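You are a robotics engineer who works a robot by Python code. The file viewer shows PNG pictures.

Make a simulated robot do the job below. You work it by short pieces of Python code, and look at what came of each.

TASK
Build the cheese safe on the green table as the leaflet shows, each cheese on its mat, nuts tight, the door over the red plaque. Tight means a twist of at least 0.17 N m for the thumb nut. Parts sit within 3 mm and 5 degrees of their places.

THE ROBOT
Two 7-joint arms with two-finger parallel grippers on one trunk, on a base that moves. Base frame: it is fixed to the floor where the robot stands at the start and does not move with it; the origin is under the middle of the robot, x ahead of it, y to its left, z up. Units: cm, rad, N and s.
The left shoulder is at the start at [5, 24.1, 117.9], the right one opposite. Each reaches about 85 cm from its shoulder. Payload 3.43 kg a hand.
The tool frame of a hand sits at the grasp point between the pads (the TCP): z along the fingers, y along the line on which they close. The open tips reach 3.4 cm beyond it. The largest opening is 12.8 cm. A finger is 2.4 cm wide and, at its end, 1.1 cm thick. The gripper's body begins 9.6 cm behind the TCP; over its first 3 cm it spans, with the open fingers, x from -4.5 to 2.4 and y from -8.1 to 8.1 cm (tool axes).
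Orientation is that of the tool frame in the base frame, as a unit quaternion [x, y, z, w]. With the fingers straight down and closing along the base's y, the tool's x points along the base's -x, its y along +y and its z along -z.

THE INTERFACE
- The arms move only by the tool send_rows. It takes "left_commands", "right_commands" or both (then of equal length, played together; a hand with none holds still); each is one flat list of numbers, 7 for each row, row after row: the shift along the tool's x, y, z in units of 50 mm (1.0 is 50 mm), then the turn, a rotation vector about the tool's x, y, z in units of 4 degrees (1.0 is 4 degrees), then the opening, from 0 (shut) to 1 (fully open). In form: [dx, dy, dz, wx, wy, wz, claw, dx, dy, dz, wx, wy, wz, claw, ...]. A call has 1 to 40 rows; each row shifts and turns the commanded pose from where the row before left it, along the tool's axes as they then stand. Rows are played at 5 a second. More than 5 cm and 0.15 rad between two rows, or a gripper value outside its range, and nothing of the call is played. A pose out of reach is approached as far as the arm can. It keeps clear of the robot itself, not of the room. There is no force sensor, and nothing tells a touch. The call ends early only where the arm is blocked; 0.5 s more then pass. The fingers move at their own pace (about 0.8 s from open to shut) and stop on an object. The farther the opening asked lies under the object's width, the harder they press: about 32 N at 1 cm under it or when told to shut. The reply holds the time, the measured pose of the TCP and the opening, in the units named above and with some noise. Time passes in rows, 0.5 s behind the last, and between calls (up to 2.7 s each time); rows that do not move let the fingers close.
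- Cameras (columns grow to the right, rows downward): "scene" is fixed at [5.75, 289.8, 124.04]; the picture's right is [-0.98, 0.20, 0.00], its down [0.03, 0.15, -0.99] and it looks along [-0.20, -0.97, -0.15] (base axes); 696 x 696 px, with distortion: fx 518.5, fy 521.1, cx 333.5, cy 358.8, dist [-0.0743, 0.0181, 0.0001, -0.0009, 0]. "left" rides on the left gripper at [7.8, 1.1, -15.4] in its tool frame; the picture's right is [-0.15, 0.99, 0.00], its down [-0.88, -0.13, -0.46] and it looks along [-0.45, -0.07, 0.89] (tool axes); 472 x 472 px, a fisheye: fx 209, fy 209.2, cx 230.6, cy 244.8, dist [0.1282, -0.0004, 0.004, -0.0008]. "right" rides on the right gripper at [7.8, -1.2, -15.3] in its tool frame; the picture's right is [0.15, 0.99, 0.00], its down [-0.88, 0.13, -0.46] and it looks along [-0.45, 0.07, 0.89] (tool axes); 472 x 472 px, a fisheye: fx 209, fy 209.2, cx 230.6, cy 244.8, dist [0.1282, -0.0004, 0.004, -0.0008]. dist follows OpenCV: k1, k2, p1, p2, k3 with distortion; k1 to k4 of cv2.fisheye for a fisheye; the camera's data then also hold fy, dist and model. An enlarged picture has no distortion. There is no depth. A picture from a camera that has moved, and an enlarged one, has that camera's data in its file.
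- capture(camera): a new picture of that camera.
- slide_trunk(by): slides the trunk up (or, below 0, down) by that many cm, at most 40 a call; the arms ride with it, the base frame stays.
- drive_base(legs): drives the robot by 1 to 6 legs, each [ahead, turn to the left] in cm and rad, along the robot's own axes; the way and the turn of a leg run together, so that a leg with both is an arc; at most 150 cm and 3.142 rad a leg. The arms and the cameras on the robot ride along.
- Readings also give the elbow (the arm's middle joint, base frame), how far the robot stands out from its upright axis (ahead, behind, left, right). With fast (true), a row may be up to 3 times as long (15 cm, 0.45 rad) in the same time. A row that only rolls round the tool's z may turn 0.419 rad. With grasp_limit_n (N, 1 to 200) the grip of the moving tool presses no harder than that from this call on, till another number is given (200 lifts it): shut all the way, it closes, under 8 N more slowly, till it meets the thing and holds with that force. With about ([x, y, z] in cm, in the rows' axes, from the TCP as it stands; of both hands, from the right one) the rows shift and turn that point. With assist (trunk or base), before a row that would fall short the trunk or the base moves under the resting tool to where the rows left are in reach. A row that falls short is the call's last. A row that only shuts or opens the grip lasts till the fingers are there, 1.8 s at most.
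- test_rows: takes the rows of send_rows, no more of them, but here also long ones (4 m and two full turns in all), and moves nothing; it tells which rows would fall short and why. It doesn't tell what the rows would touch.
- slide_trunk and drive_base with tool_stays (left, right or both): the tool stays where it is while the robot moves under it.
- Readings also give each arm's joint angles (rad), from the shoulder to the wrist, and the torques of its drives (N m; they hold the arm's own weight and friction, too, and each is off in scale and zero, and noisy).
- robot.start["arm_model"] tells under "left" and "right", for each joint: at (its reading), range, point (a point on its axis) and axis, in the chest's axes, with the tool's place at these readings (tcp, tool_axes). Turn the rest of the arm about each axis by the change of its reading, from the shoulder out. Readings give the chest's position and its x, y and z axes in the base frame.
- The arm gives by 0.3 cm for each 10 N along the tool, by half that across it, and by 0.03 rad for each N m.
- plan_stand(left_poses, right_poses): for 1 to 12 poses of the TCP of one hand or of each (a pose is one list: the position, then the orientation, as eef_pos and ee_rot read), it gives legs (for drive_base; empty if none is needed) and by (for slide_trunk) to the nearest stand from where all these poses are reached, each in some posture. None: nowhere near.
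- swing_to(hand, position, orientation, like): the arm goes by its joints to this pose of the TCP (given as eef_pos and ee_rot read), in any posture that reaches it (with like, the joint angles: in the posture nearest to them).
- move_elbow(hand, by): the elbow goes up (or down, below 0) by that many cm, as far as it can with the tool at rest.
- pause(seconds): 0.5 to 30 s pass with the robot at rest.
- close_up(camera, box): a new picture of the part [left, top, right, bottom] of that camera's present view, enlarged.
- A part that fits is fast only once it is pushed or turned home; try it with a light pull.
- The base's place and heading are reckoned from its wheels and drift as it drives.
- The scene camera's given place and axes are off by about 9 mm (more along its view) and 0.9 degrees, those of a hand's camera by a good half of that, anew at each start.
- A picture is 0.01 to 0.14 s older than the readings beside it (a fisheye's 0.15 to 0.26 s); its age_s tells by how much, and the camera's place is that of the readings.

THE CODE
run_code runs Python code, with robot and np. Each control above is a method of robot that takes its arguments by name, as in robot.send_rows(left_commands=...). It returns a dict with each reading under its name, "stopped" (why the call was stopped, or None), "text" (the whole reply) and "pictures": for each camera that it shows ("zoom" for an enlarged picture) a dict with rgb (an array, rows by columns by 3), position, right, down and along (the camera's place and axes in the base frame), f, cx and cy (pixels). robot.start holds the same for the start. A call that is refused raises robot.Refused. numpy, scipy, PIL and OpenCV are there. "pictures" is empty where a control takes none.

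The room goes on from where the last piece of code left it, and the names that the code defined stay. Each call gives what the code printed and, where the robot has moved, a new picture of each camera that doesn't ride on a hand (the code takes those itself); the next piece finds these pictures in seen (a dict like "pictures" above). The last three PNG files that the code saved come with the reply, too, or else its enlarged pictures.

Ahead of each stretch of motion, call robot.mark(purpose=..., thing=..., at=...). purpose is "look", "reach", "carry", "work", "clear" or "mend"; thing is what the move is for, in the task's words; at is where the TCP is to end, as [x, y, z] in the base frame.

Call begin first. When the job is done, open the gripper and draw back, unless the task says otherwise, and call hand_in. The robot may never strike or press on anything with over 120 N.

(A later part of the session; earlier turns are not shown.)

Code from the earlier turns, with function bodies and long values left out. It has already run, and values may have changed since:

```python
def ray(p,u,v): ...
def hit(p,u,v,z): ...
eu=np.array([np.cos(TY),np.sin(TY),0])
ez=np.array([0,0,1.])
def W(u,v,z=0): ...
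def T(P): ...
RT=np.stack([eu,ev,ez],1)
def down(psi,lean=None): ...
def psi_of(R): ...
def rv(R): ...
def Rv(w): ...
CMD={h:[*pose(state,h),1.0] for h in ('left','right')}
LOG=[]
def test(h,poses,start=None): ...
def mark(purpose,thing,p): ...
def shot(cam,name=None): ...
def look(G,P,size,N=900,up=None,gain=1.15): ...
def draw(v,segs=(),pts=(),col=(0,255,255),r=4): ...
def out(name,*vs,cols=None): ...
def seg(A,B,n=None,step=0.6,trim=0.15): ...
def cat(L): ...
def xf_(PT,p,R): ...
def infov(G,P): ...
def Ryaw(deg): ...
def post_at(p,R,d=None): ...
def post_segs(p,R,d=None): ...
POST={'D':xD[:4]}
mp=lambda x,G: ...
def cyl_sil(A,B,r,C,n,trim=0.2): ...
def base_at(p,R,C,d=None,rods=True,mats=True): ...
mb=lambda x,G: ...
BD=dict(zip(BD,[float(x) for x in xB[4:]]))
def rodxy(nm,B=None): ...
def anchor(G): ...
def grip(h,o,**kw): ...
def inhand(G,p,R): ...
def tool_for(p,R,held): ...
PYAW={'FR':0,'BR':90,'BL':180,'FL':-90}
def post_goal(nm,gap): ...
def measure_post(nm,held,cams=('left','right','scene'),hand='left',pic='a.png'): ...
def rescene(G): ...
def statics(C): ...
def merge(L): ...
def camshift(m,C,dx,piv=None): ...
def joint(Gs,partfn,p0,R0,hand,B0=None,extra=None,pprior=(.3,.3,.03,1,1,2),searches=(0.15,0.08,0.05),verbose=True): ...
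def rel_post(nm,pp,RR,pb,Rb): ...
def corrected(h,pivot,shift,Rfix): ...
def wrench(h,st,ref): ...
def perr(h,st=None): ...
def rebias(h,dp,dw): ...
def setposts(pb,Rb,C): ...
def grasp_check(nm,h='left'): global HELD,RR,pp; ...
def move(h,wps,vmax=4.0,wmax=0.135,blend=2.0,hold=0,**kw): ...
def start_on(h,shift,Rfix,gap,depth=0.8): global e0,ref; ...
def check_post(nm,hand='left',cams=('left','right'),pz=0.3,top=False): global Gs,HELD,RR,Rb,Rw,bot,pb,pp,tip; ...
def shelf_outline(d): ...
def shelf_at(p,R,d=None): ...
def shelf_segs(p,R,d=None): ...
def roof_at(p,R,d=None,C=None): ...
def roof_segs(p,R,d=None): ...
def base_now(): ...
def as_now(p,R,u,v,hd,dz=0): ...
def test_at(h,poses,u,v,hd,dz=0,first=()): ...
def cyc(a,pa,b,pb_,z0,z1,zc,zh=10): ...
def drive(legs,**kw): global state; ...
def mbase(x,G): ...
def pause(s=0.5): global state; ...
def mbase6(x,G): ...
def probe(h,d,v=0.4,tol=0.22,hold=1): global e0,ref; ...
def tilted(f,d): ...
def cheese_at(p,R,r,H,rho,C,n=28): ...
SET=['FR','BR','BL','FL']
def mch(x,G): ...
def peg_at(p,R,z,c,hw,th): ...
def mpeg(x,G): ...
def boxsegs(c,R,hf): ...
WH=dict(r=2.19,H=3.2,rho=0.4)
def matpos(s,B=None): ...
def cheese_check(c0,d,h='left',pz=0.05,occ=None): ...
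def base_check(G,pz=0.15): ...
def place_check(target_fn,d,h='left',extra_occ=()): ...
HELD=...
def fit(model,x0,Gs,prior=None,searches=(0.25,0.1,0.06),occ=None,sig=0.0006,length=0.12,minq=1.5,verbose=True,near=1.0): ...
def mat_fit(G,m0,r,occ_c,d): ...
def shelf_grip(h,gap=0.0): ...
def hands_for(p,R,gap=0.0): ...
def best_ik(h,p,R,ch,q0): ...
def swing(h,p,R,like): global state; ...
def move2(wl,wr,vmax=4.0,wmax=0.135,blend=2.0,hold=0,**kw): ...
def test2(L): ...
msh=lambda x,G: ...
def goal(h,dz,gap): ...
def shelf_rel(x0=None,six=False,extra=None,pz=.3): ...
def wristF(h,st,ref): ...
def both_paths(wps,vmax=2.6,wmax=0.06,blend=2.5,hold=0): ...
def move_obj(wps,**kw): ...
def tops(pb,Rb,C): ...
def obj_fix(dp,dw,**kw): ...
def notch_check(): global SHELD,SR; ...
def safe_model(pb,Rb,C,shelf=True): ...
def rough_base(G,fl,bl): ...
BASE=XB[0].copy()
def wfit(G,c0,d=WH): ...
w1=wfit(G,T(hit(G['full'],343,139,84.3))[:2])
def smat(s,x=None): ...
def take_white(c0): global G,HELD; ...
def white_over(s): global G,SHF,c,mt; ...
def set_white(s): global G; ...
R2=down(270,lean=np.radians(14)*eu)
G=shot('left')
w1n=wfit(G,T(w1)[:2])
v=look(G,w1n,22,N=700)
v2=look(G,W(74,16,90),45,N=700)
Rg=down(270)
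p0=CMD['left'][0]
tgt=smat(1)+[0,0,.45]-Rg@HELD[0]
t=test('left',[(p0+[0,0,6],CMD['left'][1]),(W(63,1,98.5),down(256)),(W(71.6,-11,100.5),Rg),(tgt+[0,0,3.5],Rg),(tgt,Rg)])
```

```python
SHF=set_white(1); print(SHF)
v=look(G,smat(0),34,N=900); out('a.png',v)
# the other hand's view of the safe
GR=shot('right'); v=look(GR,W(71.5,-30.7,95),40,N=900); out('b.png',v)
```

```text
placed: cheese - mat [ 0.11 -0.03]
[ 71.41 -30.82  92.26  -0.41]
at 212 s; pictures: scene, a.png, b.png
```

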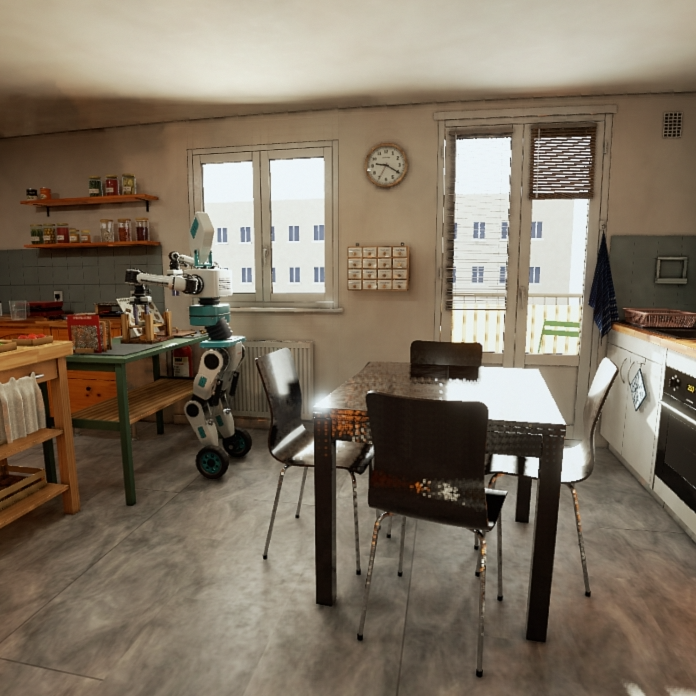

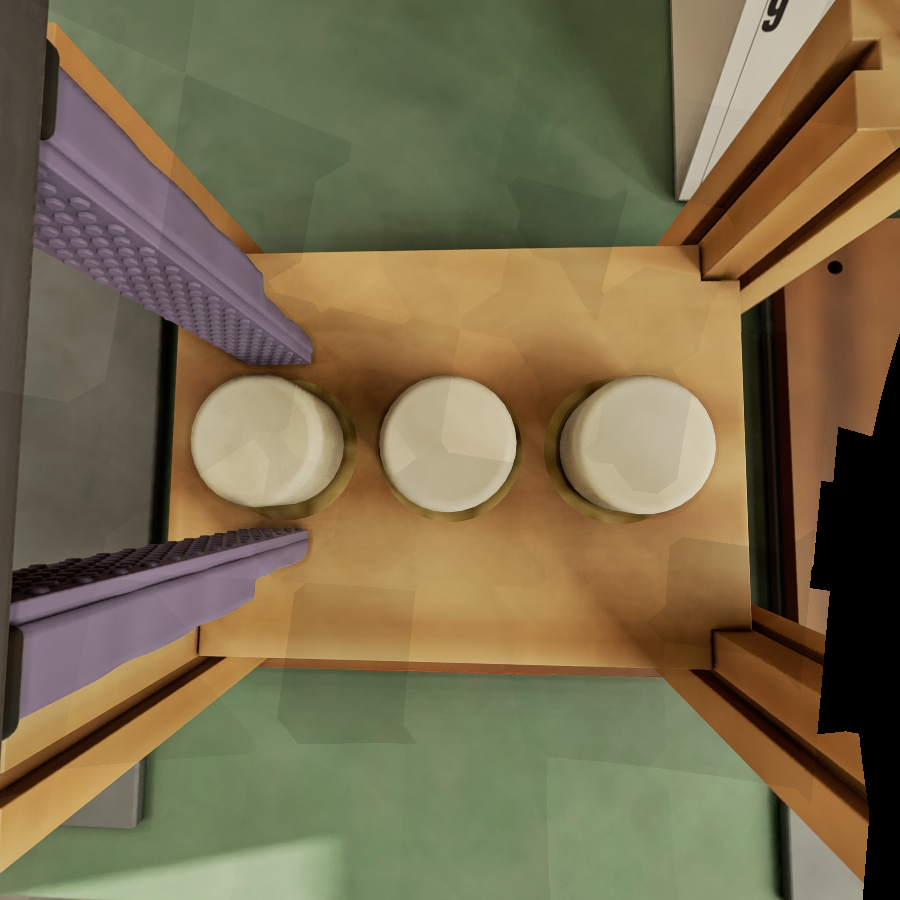

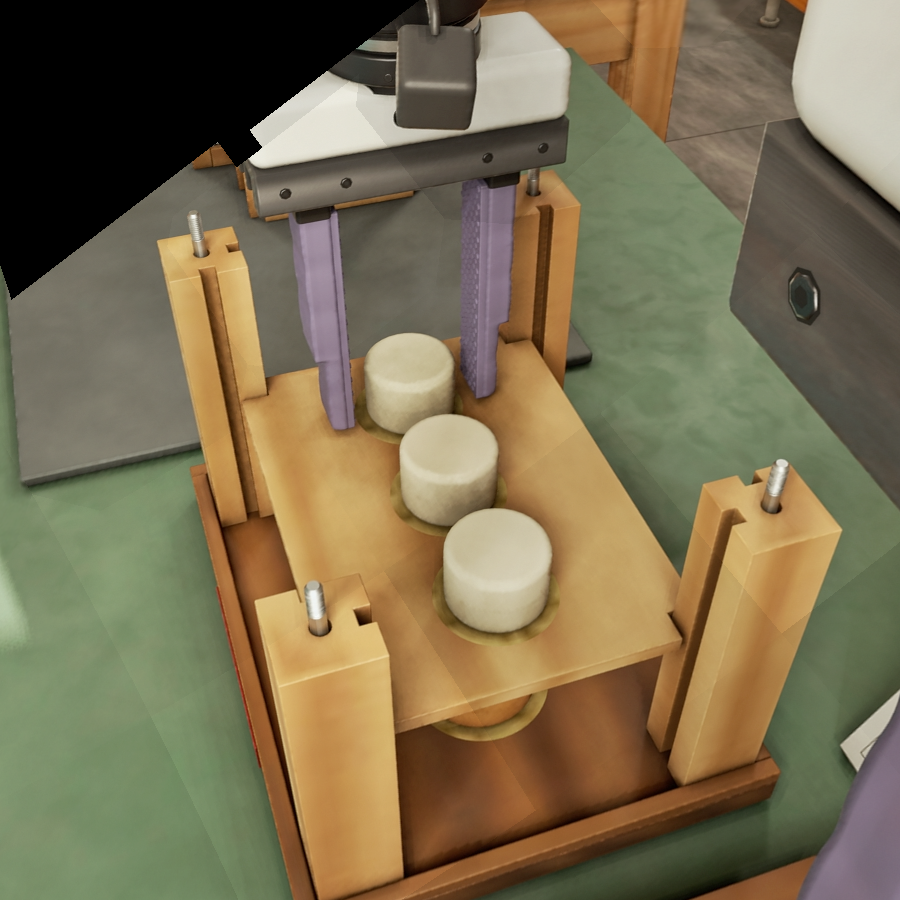

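```python
p0=CMD['left'][0]; print(T(p0))
wp=[dict(p=p0+[0,0,5],v=3),dict(p=W(72,-19,106),R=down(252),o=0.3),dict(p=W(75.5,3,107),R=down(182),o=0.18)]
t=test('left',[(w['p'],w.get('R',CMD['left'][1])) for w in wp]+[(W(76.9,11.2,104),down(179)),(W(76.9,11.2,98.5),down(179)),(W(76.9,11.2,104),down(179)),(W(72,-5,117),down(180)),(W(71.5,-42,117.5),down(180)),(W(71.5,-42,99.5),down(180))])
```

```text
[ 71.63 -24.5   96.4 ]
every row is in reach
at 212 s; pictures: scene
```

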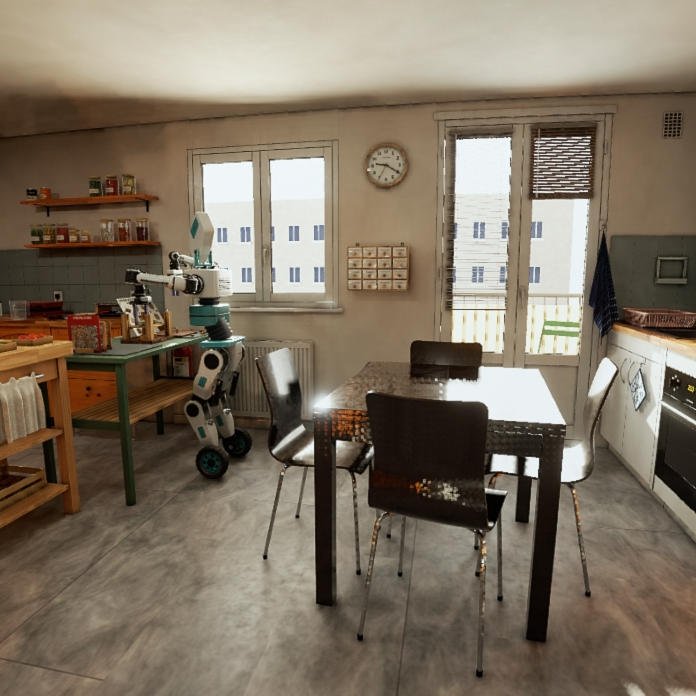

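```python
mark('reach','side panel',W(76.9,11.2,98.5))
ok=move('left',wp,vmax=4.5,wmax=0.145,hold=2)
G=shot('left'); GP2=G
v=look(G,W(77,17,92),40,N=1200,up=ez); out('a.png',v)
```

```text
t 216.1 rows 17 chest z 118.03
left T [ 75.52   2.98 107.12] psi -178.1 open 2.34 | err [ 0.02 -0.02  0.12] deg [-0.05  0.22 -0.06] q [1.883, 0.986, -1.623, 1.442, -1.426, 1.801, -2.621] tau [12.56, -1.78, 5.67, -0.89, -0.15, 0.08, 0.02]
at 216 s; pictures: scene, a.png
```

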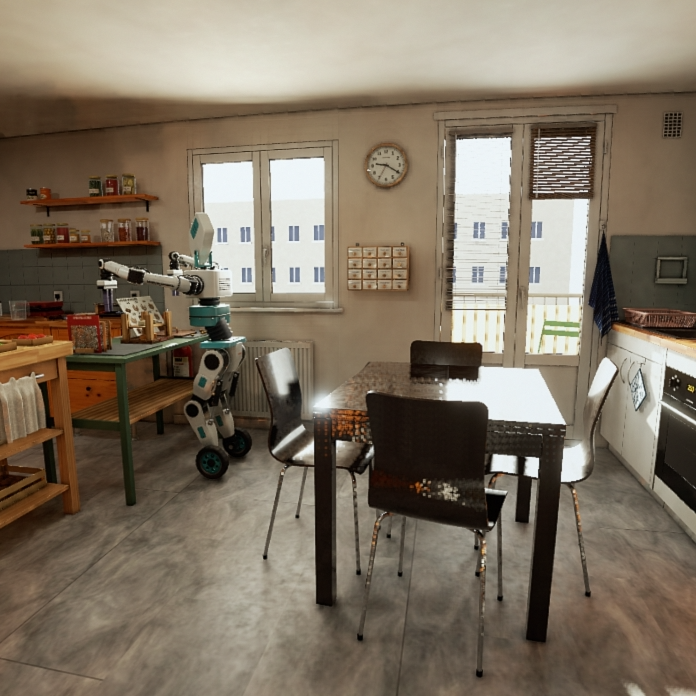

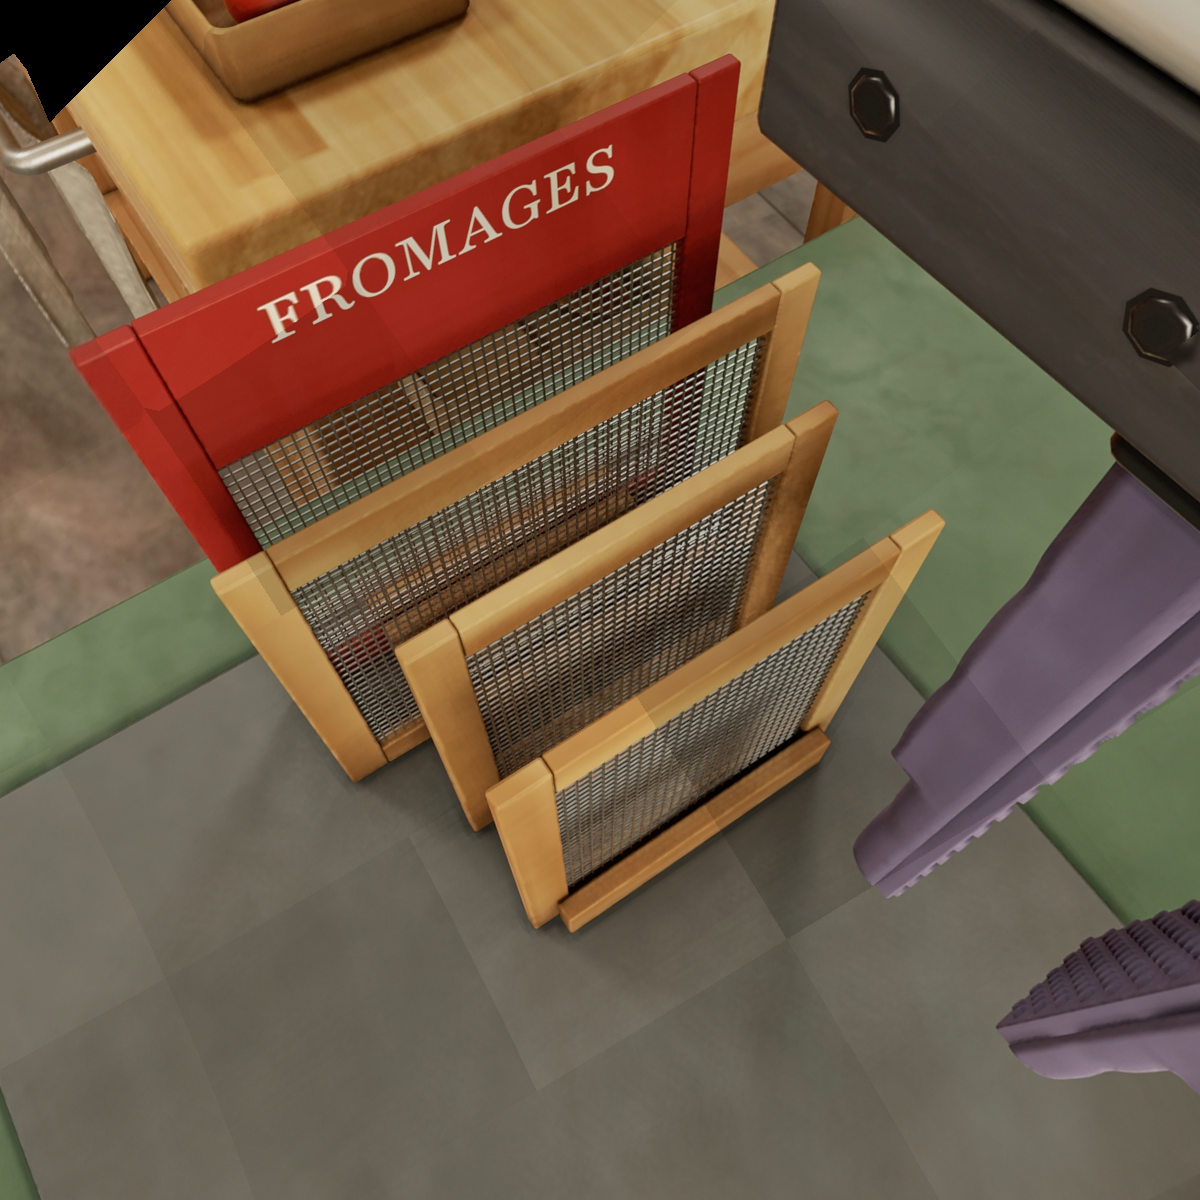

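```python
vv=look(GP2,W(77,17,92),40,N=1200,up=ez)
def hitplane(v,a,b,P0,n):
    d=ray(v,a,b); d=np.ravel(d); C=v['position']; return C+d*np.dot(P0-C,n)/np.dot(d,n)
for nm,b,t0,t1 in [('s1',(537,929),(493,803),(945,521)),('s2',(476,832),(402,657),(838,410)),('bk',(356,783),(217,588),(821,270))]:
    B_=hit(vv,*b,82.5); n=Ryaw(-1)@[0,1,0]
    print(nm,T(B_),T(hitplane(vv,*t0,B_,n)),T(hitplane(vv,*t1,B_,n)))
print(PYAW,POST,SET)
```

```text
s1 [69.93 10.86 82.5 ] [69.89 10.86 99.73] [83.52 10.63 99.53]
s2 [69.95 15.3  82.5 ] [69.99 15.3  99.42] [83.75 15.06 99.28]
bk [67.01 19.72 82.5 ] [67.07 19.72 99.25] [86.78 19.38 99.28]
{'FR': 0, 'BR': 90, 'BL': 180, 'FL': -90} {} ['FR', 'BR', 'BL', 'FL']
at 216 s; pictures: none, as the robot has not moved
```

```python
def panel_at(p,R,d,bottom=True):
    "origin: middle of the bottom edge"
    hl,H,t=d['hl'],d['H'],d['th']/2; E=[]
    for s in(-1,1):
        E.append(seg((-hl,s*t,H),(hl,s*t,H),16,trim=.3))
        if bottom: E.append(seg((-hl,s*t,0),(hl,s*t,0),16,trim=.2))
        for s2 in(-1,1): E.append(seg((s2*hl,s*t,0),(s2*hl,s*t,H),16,trim=.3))
        E.append(seg((s*hl,-t,H),(s*hl,t,H),1)); 
        if bottom: E.append(seg((s*hl,-t,0),(s*hl,t,0),1))
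    P,Tn=xf_(cat(E),p,R); return P,Tn,[(p+R@[0,0,H/2],R,(hl-.02,t-.02,H/2-.02))]
def panel_segs(p,R,d): return boxsegs(p+R@[0,0,d['H']/2],R,(d['hl'],d['th']/2,d['H']/2))
def Rpan(yaw,lean=0,pitch=0): return Ryaw(yaw)@Rv(np.radians([lean,pitch,0]))
def rails(p,R,hl=6.0): return [(p+R@[0,s*0.85,0.6],R,(hl,.5,.75)) for s in(-1,1)]
X0={'s1':[76.75,11.1,-1,6.85,17.0,.6,0],'s2':[76.85,15.5,-1,6.85,16.8,.6,0],'bk':[76.9,19.85,-1,9.85,16.7,.6,0],'dr':[77,24.3,-1,9.85,20.3,.6,0]}
pm=lambda x,G: panel_at(W(x[0],x[1],82.5),Rpan(x[2],x[6]),dict(hl=x[3],H=x[4],th=x[5]))
XP={}; occ=[]
v=look(GP2,W(77,17,92),36,N=1400,up=ez)
for nm in ('s1','s2','bk','dr'):
    x0=X0[nm]; occ+=rails(W(x0[0],x0[1],82.5),Rpan(-1))
    x=fit(pm,x0,[GP2],prior=[.5,.5,.5,.3,.5,.05,.3],searches=(0.35,0.2,0.1,0.06),occ=occ); XP[nm]=x; occ+=pm(x,GP2)[2]
    draw(v,panel_segs(W(x[0],x[1],82.5),Rpan(x[2],x[6]),dict(hl=x[3],H=x[4],th=x[5])))
out('a.png',v)
```

```text
fit [76.855, 11.067, -0.716, 6.98, 16.622, 0.512, -0.017] 
 sd [0.037, 0.025, 0.053, 0.031, 0.103, 0.007, 0.06] [(81, 79, 0.27)]
fit [76.929, 15.546, -0.582, 7.018, 16.405, 0.592, 0.065] 
 sd [0.027, 0.027, 0.054, 0.023, 0.079, 0.008, 0.095] [(80, 73, 0.64)]
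fit [77.018, 20.054, -0.445, 10.056, 16.361, 0.724, 0.012] 
 sd [0.027, 0.02, 0.053, 0.03, 0.078, 0.011, 0.166] [(56, 56, 0.45)]
fit [76.81, 24.172, -0.432, 9.756, 20.456, 0.732, -0.135] 
 sd [0.126, 0.3, 0.082, 0.144, 0.284, 0.018, 0.273] [(34, 32, 0.27)]
at 216 s; pictures: a.png
```

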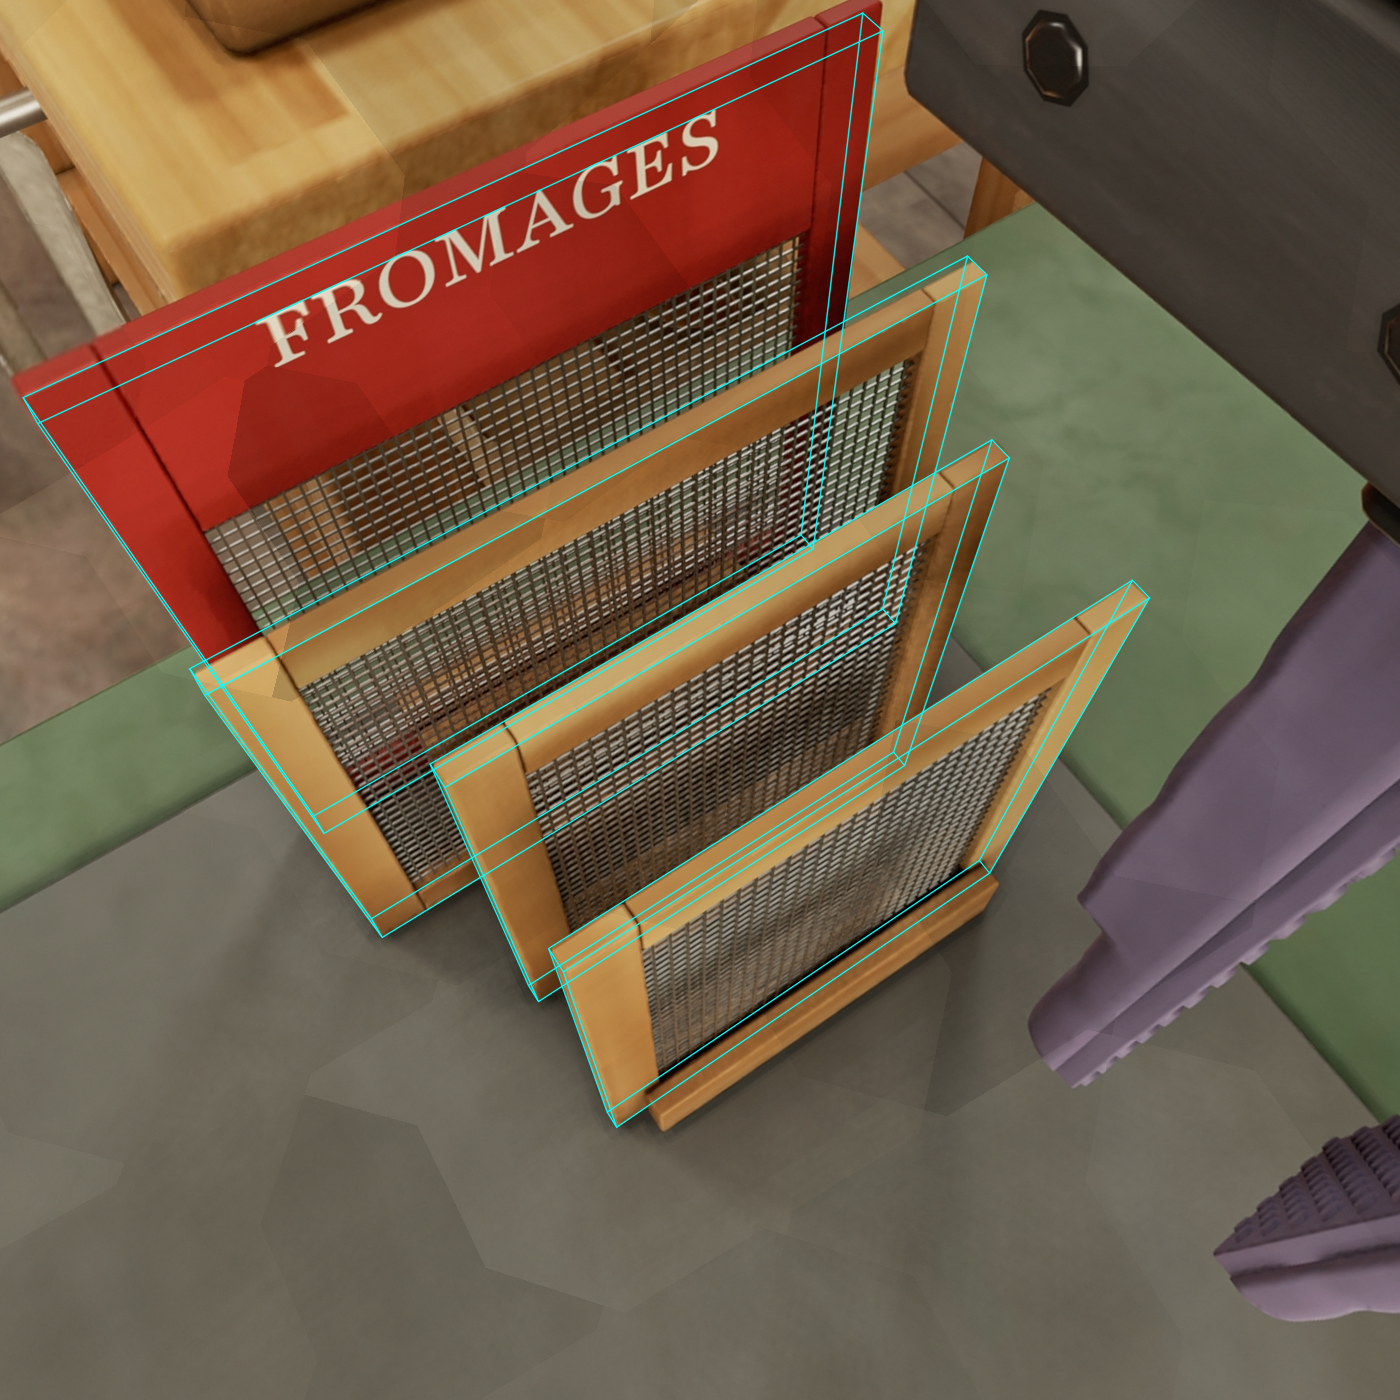

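```python
SP=dict(hl=7.0,H=16.45,th=0.58)
x=XP['s1']; g=W(x[0],x[1],82.5+SP['H']+0.4); Rg=down(180-0.6)
mark('reach','side panel',g)
ok=move('left',[dict(p=g+[0,0,5.5],R=Rg),dict(p=g,v=2.5)],vmax=4,hold=2)
G=shot('left'); GP3=G
v=look(G,g-[0,0,5],26,N=1000,up=eu); draw(v,panel_segs(W(x[0],x[1],82.5),Rpan(x[2]),SP)); out('a.png',v)
```

```text
t 218.2 rows 9 chest z 118.03
left T [76.78 10.98 99.47] psi 179.4 open 2.34 | err [-0.07 -0.09  0.12] deg [ 0.27 -0.18 -0.03] q [1.733, 1.07, -1.649, 1.302, -1.518, 1.651, -2.904] tau [12.08, -0.88, 5.67, -0.34, -0.17, 0.04, -0.05]
at 218 s; pictures: scene, a.png
```

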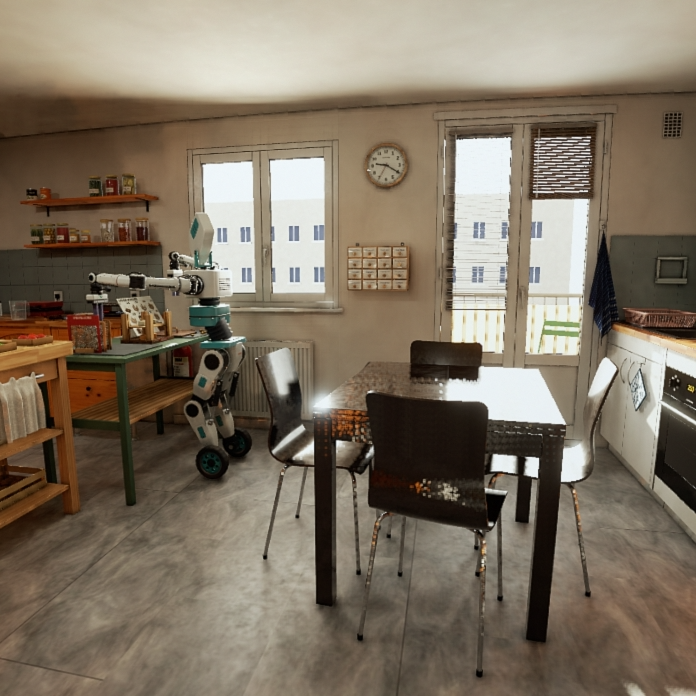

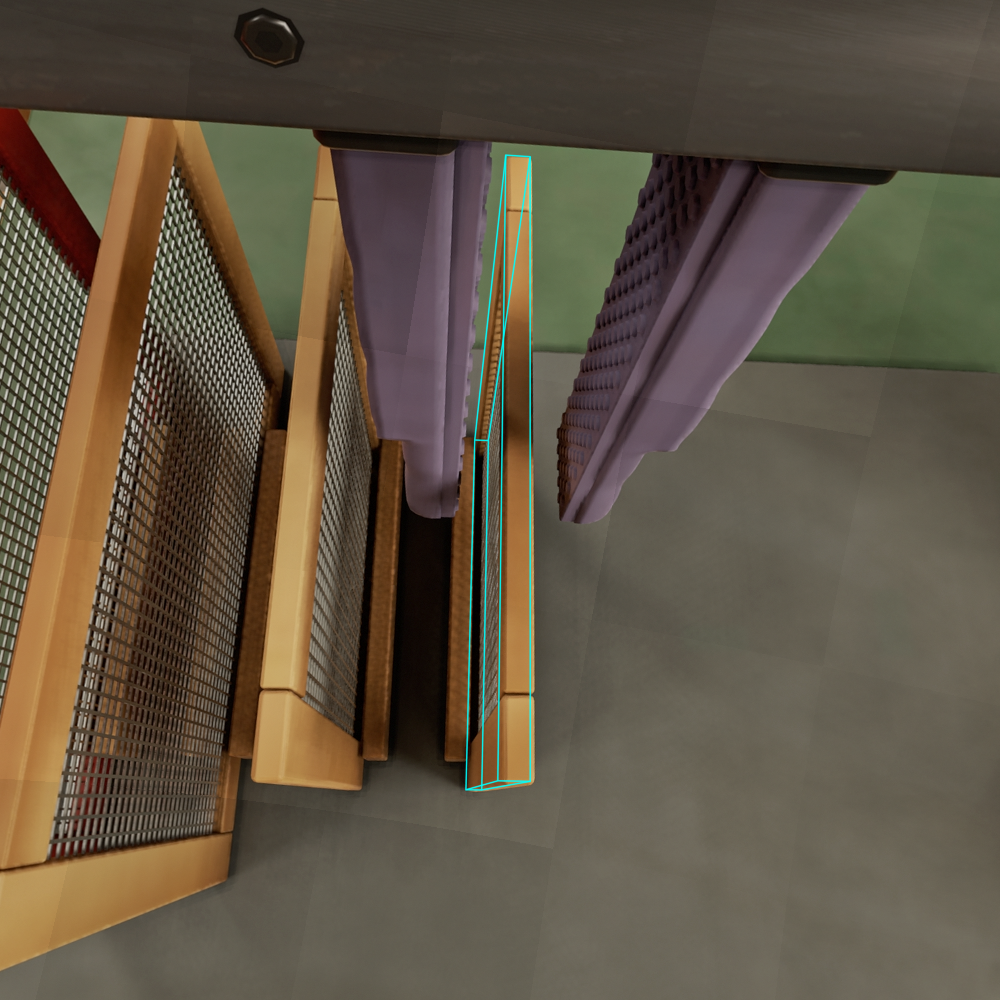

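```python
v=look(GP3,W(77,18,94),36,N=1000,up=eu)
def allp(x,G):
    L=[]; 
    for i,nm in enumerate(('s1','s2','bk','dr')):
        d=dict(hl=x[12] if i<2 else x[13],H=x[14] if i<3 else x[15],th=x[16])
        L.append(panel_at(W(x[3*i],x[3*i+1],82.5),Rpan(x[3*i+2]),d))
    m=merge(L); return m if G is GP3 else camshift(m,G['full']['position'],x[17:23])
occ=sum([rails(W(X0[n][0],X0[n][1],82.5),Rpan(-.6)) for n in X0],[])
x0=[76.86,11.07,-.6,76.93,15.55,-.6,77.02,20.0,-.6,76.95,24.45,-.6,7.0,10.0,16.45,21.0,.6,0,0,0,0,0,0]
x=fit(allp,x0,[GP2,GP3],prior=[.5,.5,.5]*4+[.2,.2,.3,.6,.05]+[.08]*3+[.15]*3,searches=(0.3,0.15,0.08,0.06),occ=occ); XA=x
v2=look(GP2,W(77,17,93),38,N=1000,up=ez)
for i in range(4):
    d=dict(hl=x[12] if i<2 else x[13],H=x[14] if i<3 else x[15],th=x[16])
    for w in (v,v2): draw(w,panel_segs(W(x[3*i],x[3*i+1],82.5),Rpan(x[3*i+2]),d))
out('a.png',v); out('b.png',v2)
```

```text
fit [76.848, 10.998, -0.469, 76.882, 15.436, -0.522, 76.956, 19.874, -0.427, 77.009, 24.586, -0.386, 7.049, 10.068, 16.372, 20.66, 0.583, 0.137, 0.069, -0.042, 0.029, 0.028, 0.012] 
 sd [0.009, 0.003, 0.024, 0.009, 0.004, 0.032, 0.011, 0.009, 0.03, 0.011, 0.02, 0.049, 0.009, 0.013, 0.019, 0.02, 0.003, 0.019, 0.019, 0.013, 0.031, 0.033, 0.024] [(269, 259, 0.52), (258, 211, 0.66)]
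at 218 s; pictures: a.png, b.png
```

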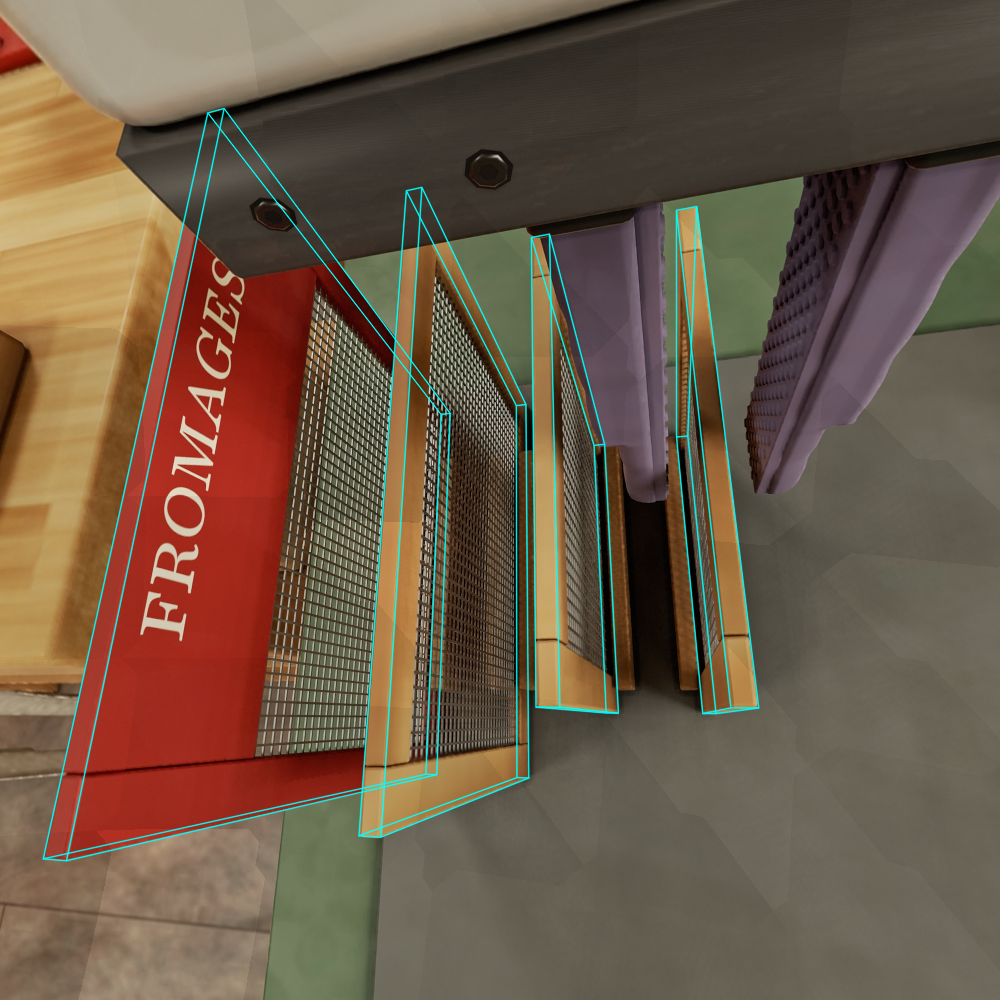

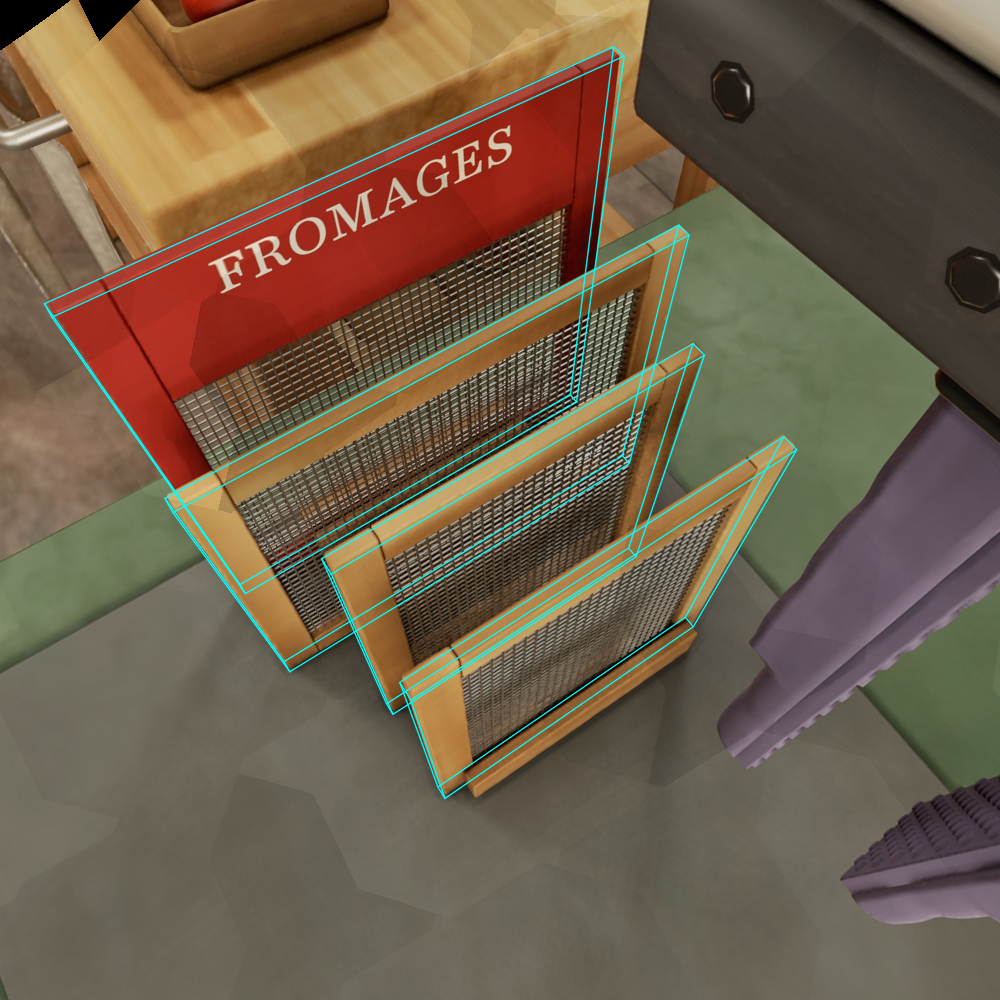

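```python
SP=dict(hl=7.05,H=16.4,th=0.6); BP=dict(hl=10.05,H=16.4,th=0.6); DP=dict(hl=10.05,H=20.75,th=0.6)
RACK={'s1':XA[0:3],'s2':XA[3:6],'bk':XA[6:9],'dr':XA[9:12]}
def pfit(G,p0,R0,d,prior=(.3,.3,.03,.8,.5,1.0),occ=None,searches=(0.2,0.1,0.05),verbose=True):
    x=fit(lambda x,G: panel_at(p0+RT@x[:3],Rv(RT@np.radians(x[3:6]))@R0,d),np.zeros(6),[G],prior=list(prior),searches=searches,occ=occ,verbose=verbose)
    return p0+RT@x[:3],Rv(RT@np.radians(x[3:6]))@R0
grip('left',0.0,grasp_limit_n=200)
pause(0.5) if False else None
G=shot('left'); r=RACK['s1']; pp,Rp=pfit(G,W(r[0],r[1],82.5),Rpan(r[2]),SP,occ=rails(W(r[0],r[1],82.5),Rpan(r[2])))
HELD=inhand(G,pp,Rp); print(T(pp),np.degrees(rv(RT.T@Rp)),HELD[0],np.degrees(rv(HELD[1]@np.diag([-1,1,-1]))))
v=look(G,pp+[0,0,10],22,N=1000,up=eu); draw(v,panel_segs(pp,Rp,SP)); out('a.png',v)
```

```text
t 219.2 rows 1 chest z 118.03
left T [76.78 10.98 99.46] psi 179.4 open 0.47 | err [-0.07 -0.09  0.11] deg [ 0.27 -0.18 -0.03] q [1.733, 1.07, -1.649, 1.302, -1.517, 1.651, -2.906] tau [12.3, -1.36, 5.41, -0.64, -0.16, 0.06, -0.06]
fit [-0.011, 0.34, 0.002, 0.603, -0.171, 2.527] 
 sd [0.008, 0.029, 0.03, 0.073, 0.04, 0.197] [(44, 33, 1.38)]
[76.84 11.34 82.5 ] [ 0.6  -0.17  2.06] [ 0.06  0.26 17.  ] [-0.29 -0.02 -2.74]
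at 219 s; pictures: scene, a.png
```

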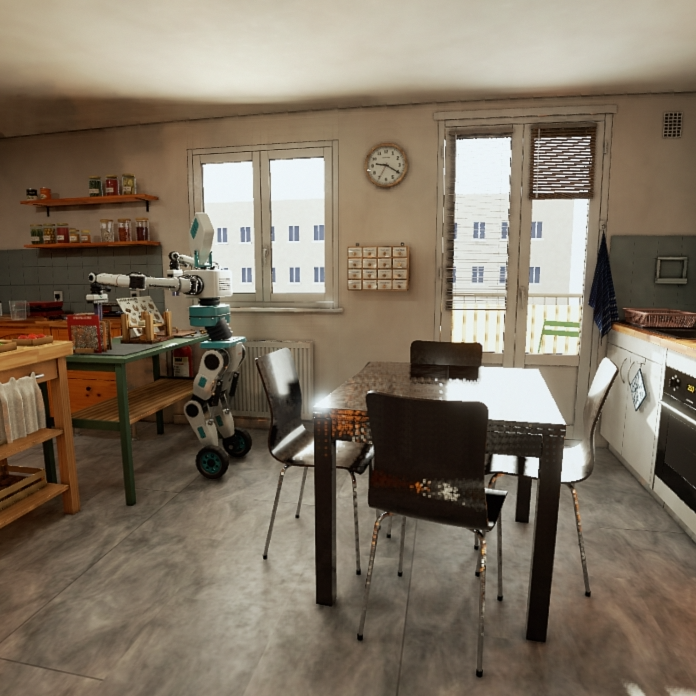

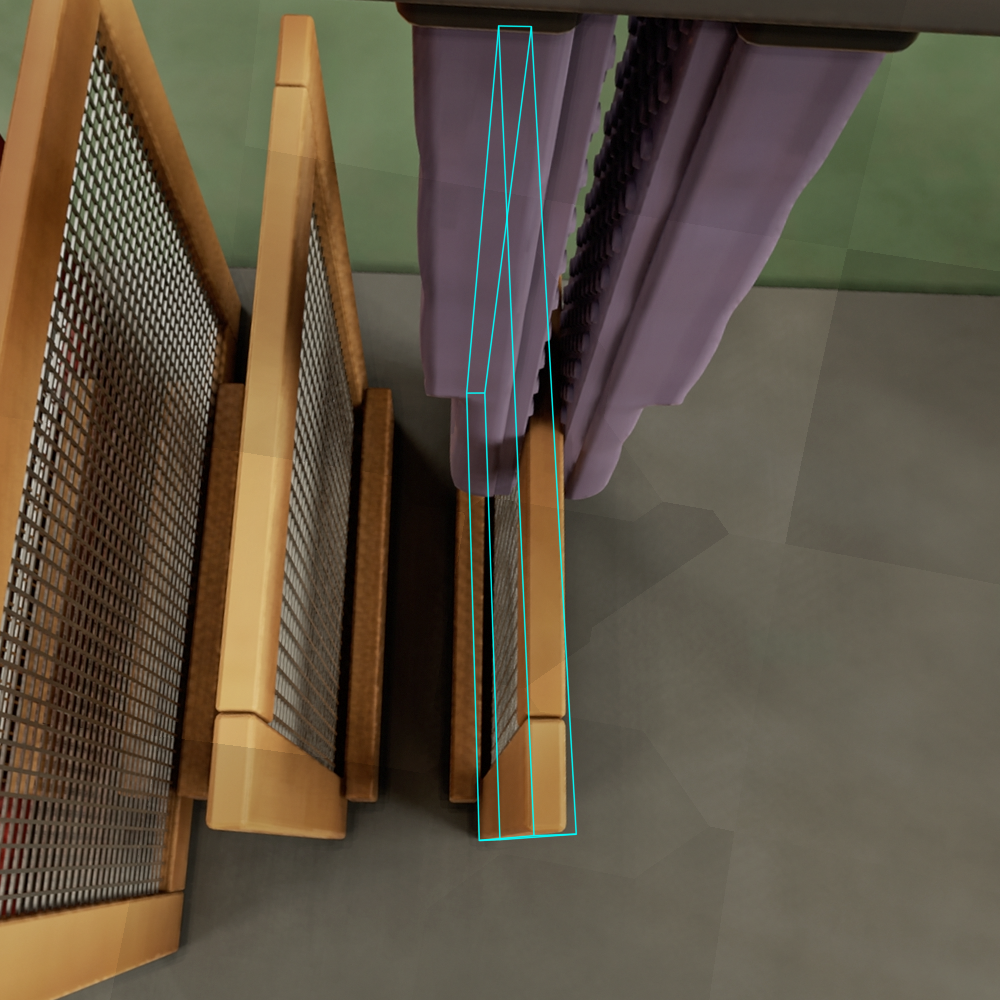

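```python
FLIP=np.diag([-1.,1,-1])   # panel axes in the tool's axes when the tool's x is along the panel's -x
def held_of(y,d,F=FLIP):
    "y: top middle in the tool (3), turn about it (3, deg)"
    R=Rv(np.radians(y[3:6]))@F; return np.array(y[:3])-R@[0,0,d['H']],R
def hfit(G,y0,d,F=FLIP,prior=(.2,.02,.03,.5,.5,.25),occ=None,searches=(0.15,0.08,0.05)):
    tp_,tR=G['tool']
    def m(y,G): hp,hR=held_of(y,d,F); return panel_at(tp_+tR@hp,tR@hR,d)
    return fit(m,y0,[G],prior=list(prior),searches=searches,occ=occ)
tp_,tR=G['tool']; top=tR.T@(W(r[0],r[1],82.5+16.4)-tp_); print(top)
Y=hfit(G,[top[0],0,top[2],0,0,0],SP,occ=rails(W(r[0],r[1],82.5),Rpan(r[2]))); HELD=held_of(Y,SP)
pp,Rp=tp_+tR@HELD[0],tR@HELD[1]; print(T(pp),np.degrees(rv(RT.T@Rp)),HELD[0])
v=look(G,pp+[0,0,10],22,N=1000,up=eu); draw(v,panel_segs(pp,Rp,SP)); out('a.png',v)
print(BASE,SHF)
BASE=np.array([71.46,-30.76,83.5,-0.42])
def slot(nm,B=None):
    B=BASE if B is None else B; Rb=Ryaw(B[3]); pb=W(*B[:3])
    off={'R':[0,-BD['hv'],0],'L':[0,BD['hv'],0],'B':[BD['hu'],0,0],'F':[-BD['hu'],0,0]}[nm]
    return pb+Rb@off,Rb
ps,Rs=slot('R'); tg,Rt=tool_for(ps+[0,0,16.55+0.7],Rs,HELD); print(T(tg),psi_of(Rt))
p0=CMD['left'][0]
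wp=[dict(p=p0+[0,0,4],v=2.5),dict(p=W(73.5,-3,115)),dict(p=W(71.6,-15,120.3),R=Rt),dict(p=W(71.5,-37,119.8)),dict(p=tg+[0,0,1.2],v=3),dict(p=tg,v=1.5)]
t=test('left',[(w['p'],w.get('R',Rt)) for w in wp])
```

```text
[0.01 0.01 0.6 ]
fit [0.019, -0.01, 0.605, 0.027, 0.093, -0.264] 
 sd [0.006, 0.01, 0.029, 0.071, 0.04, 0.129] [(47, 39, 0.63)]
[76.85 11.06 82.49] [ 0.29 -0.04 -0.42] [ 0.05 -0.02 17.01]
[ 71.47 -30.8   83.46  -0.24] [ 71.41 -30.82  92.26  -0.41]
[ 71.4  -42.05 117.76] 179.31558586152144
every row is in reach
at 219 s; pictures: scene, a.png
```

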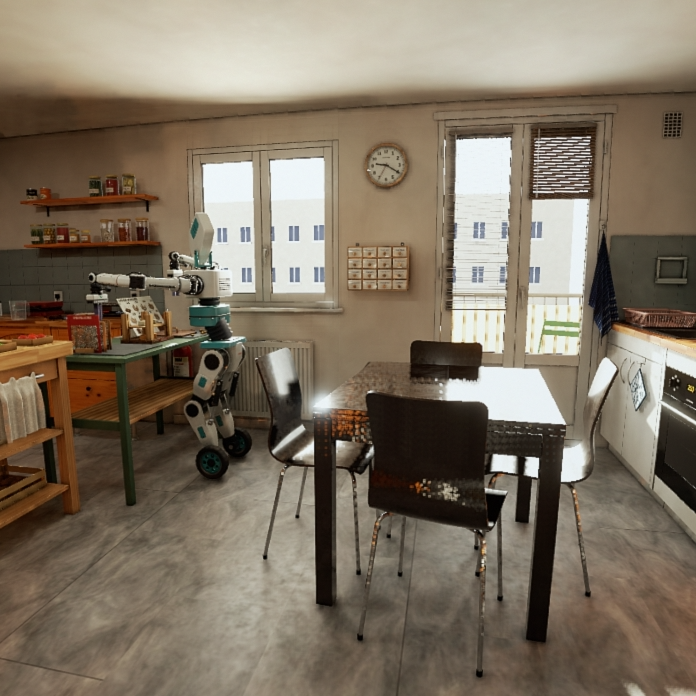

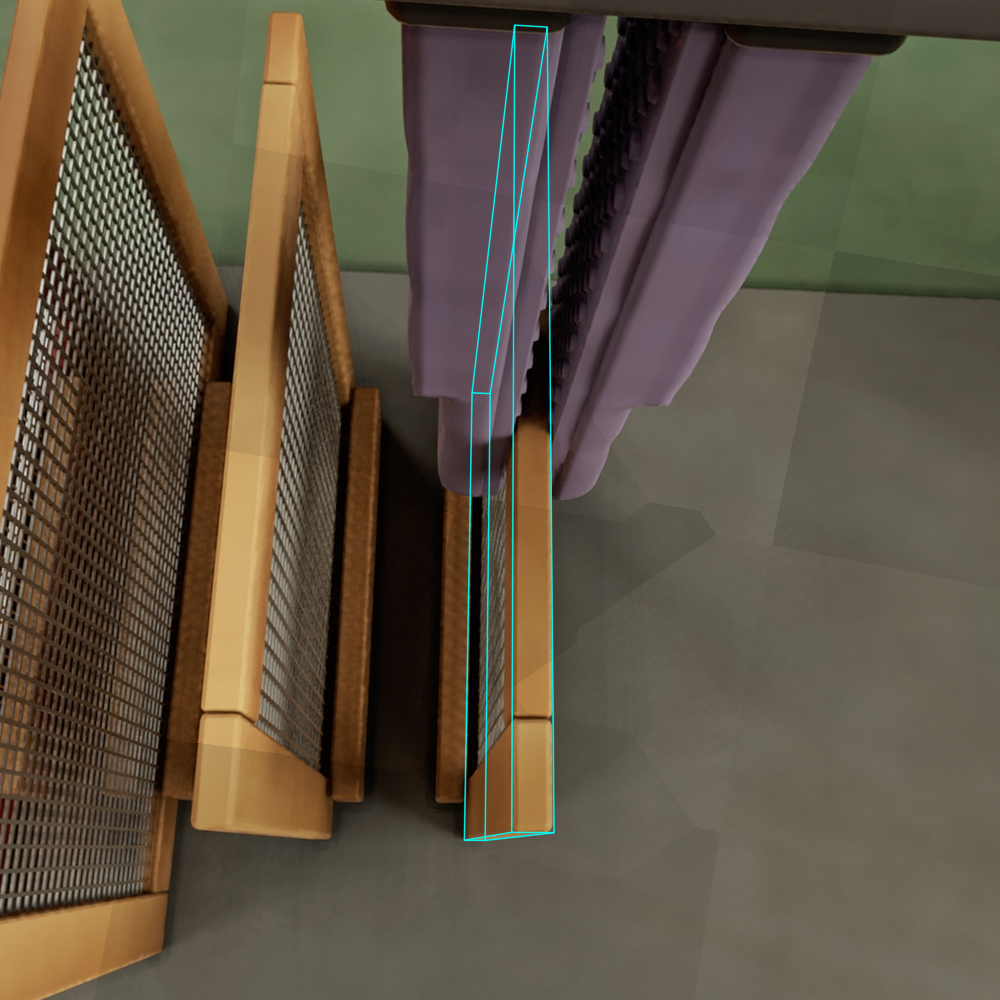

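```python
mark('carry','side panel',tool_for(ps,Rs,HELD)[0])
ok=move('left',wp,vmax=4.2,hold=2)
GL=shot('left'); GR=shot('right')
tp_,tR=GL['tool']; pp,Rp=tp_+tR@HELD[0],tR@HELD[1]; print(T(pp))
v=look(GL,pp,24,N=900,up=eu); v2=look(GR,pp+[0,0,3],26,N=900,up=ez); out('a.png',v,v2)
```

```text
t 223.5 rows 21 chest z 118.17
left T [ 71.48 -42.07 117.72] psi 179.4 open 0.47 | err [ 0.09 -0.02 -0.04] deg [ 0.24 -0.09  0.06] q [2.154, -0.176, -1.721, 0.852, -0.976, 1.766, -2.093] tau [14.05, 4.96, 3.62, -3.22, -0.07, 0.1, -0.04]
[ 71.45 -42.06 100.72]
at 224 s; pictures: scene, a.png
```

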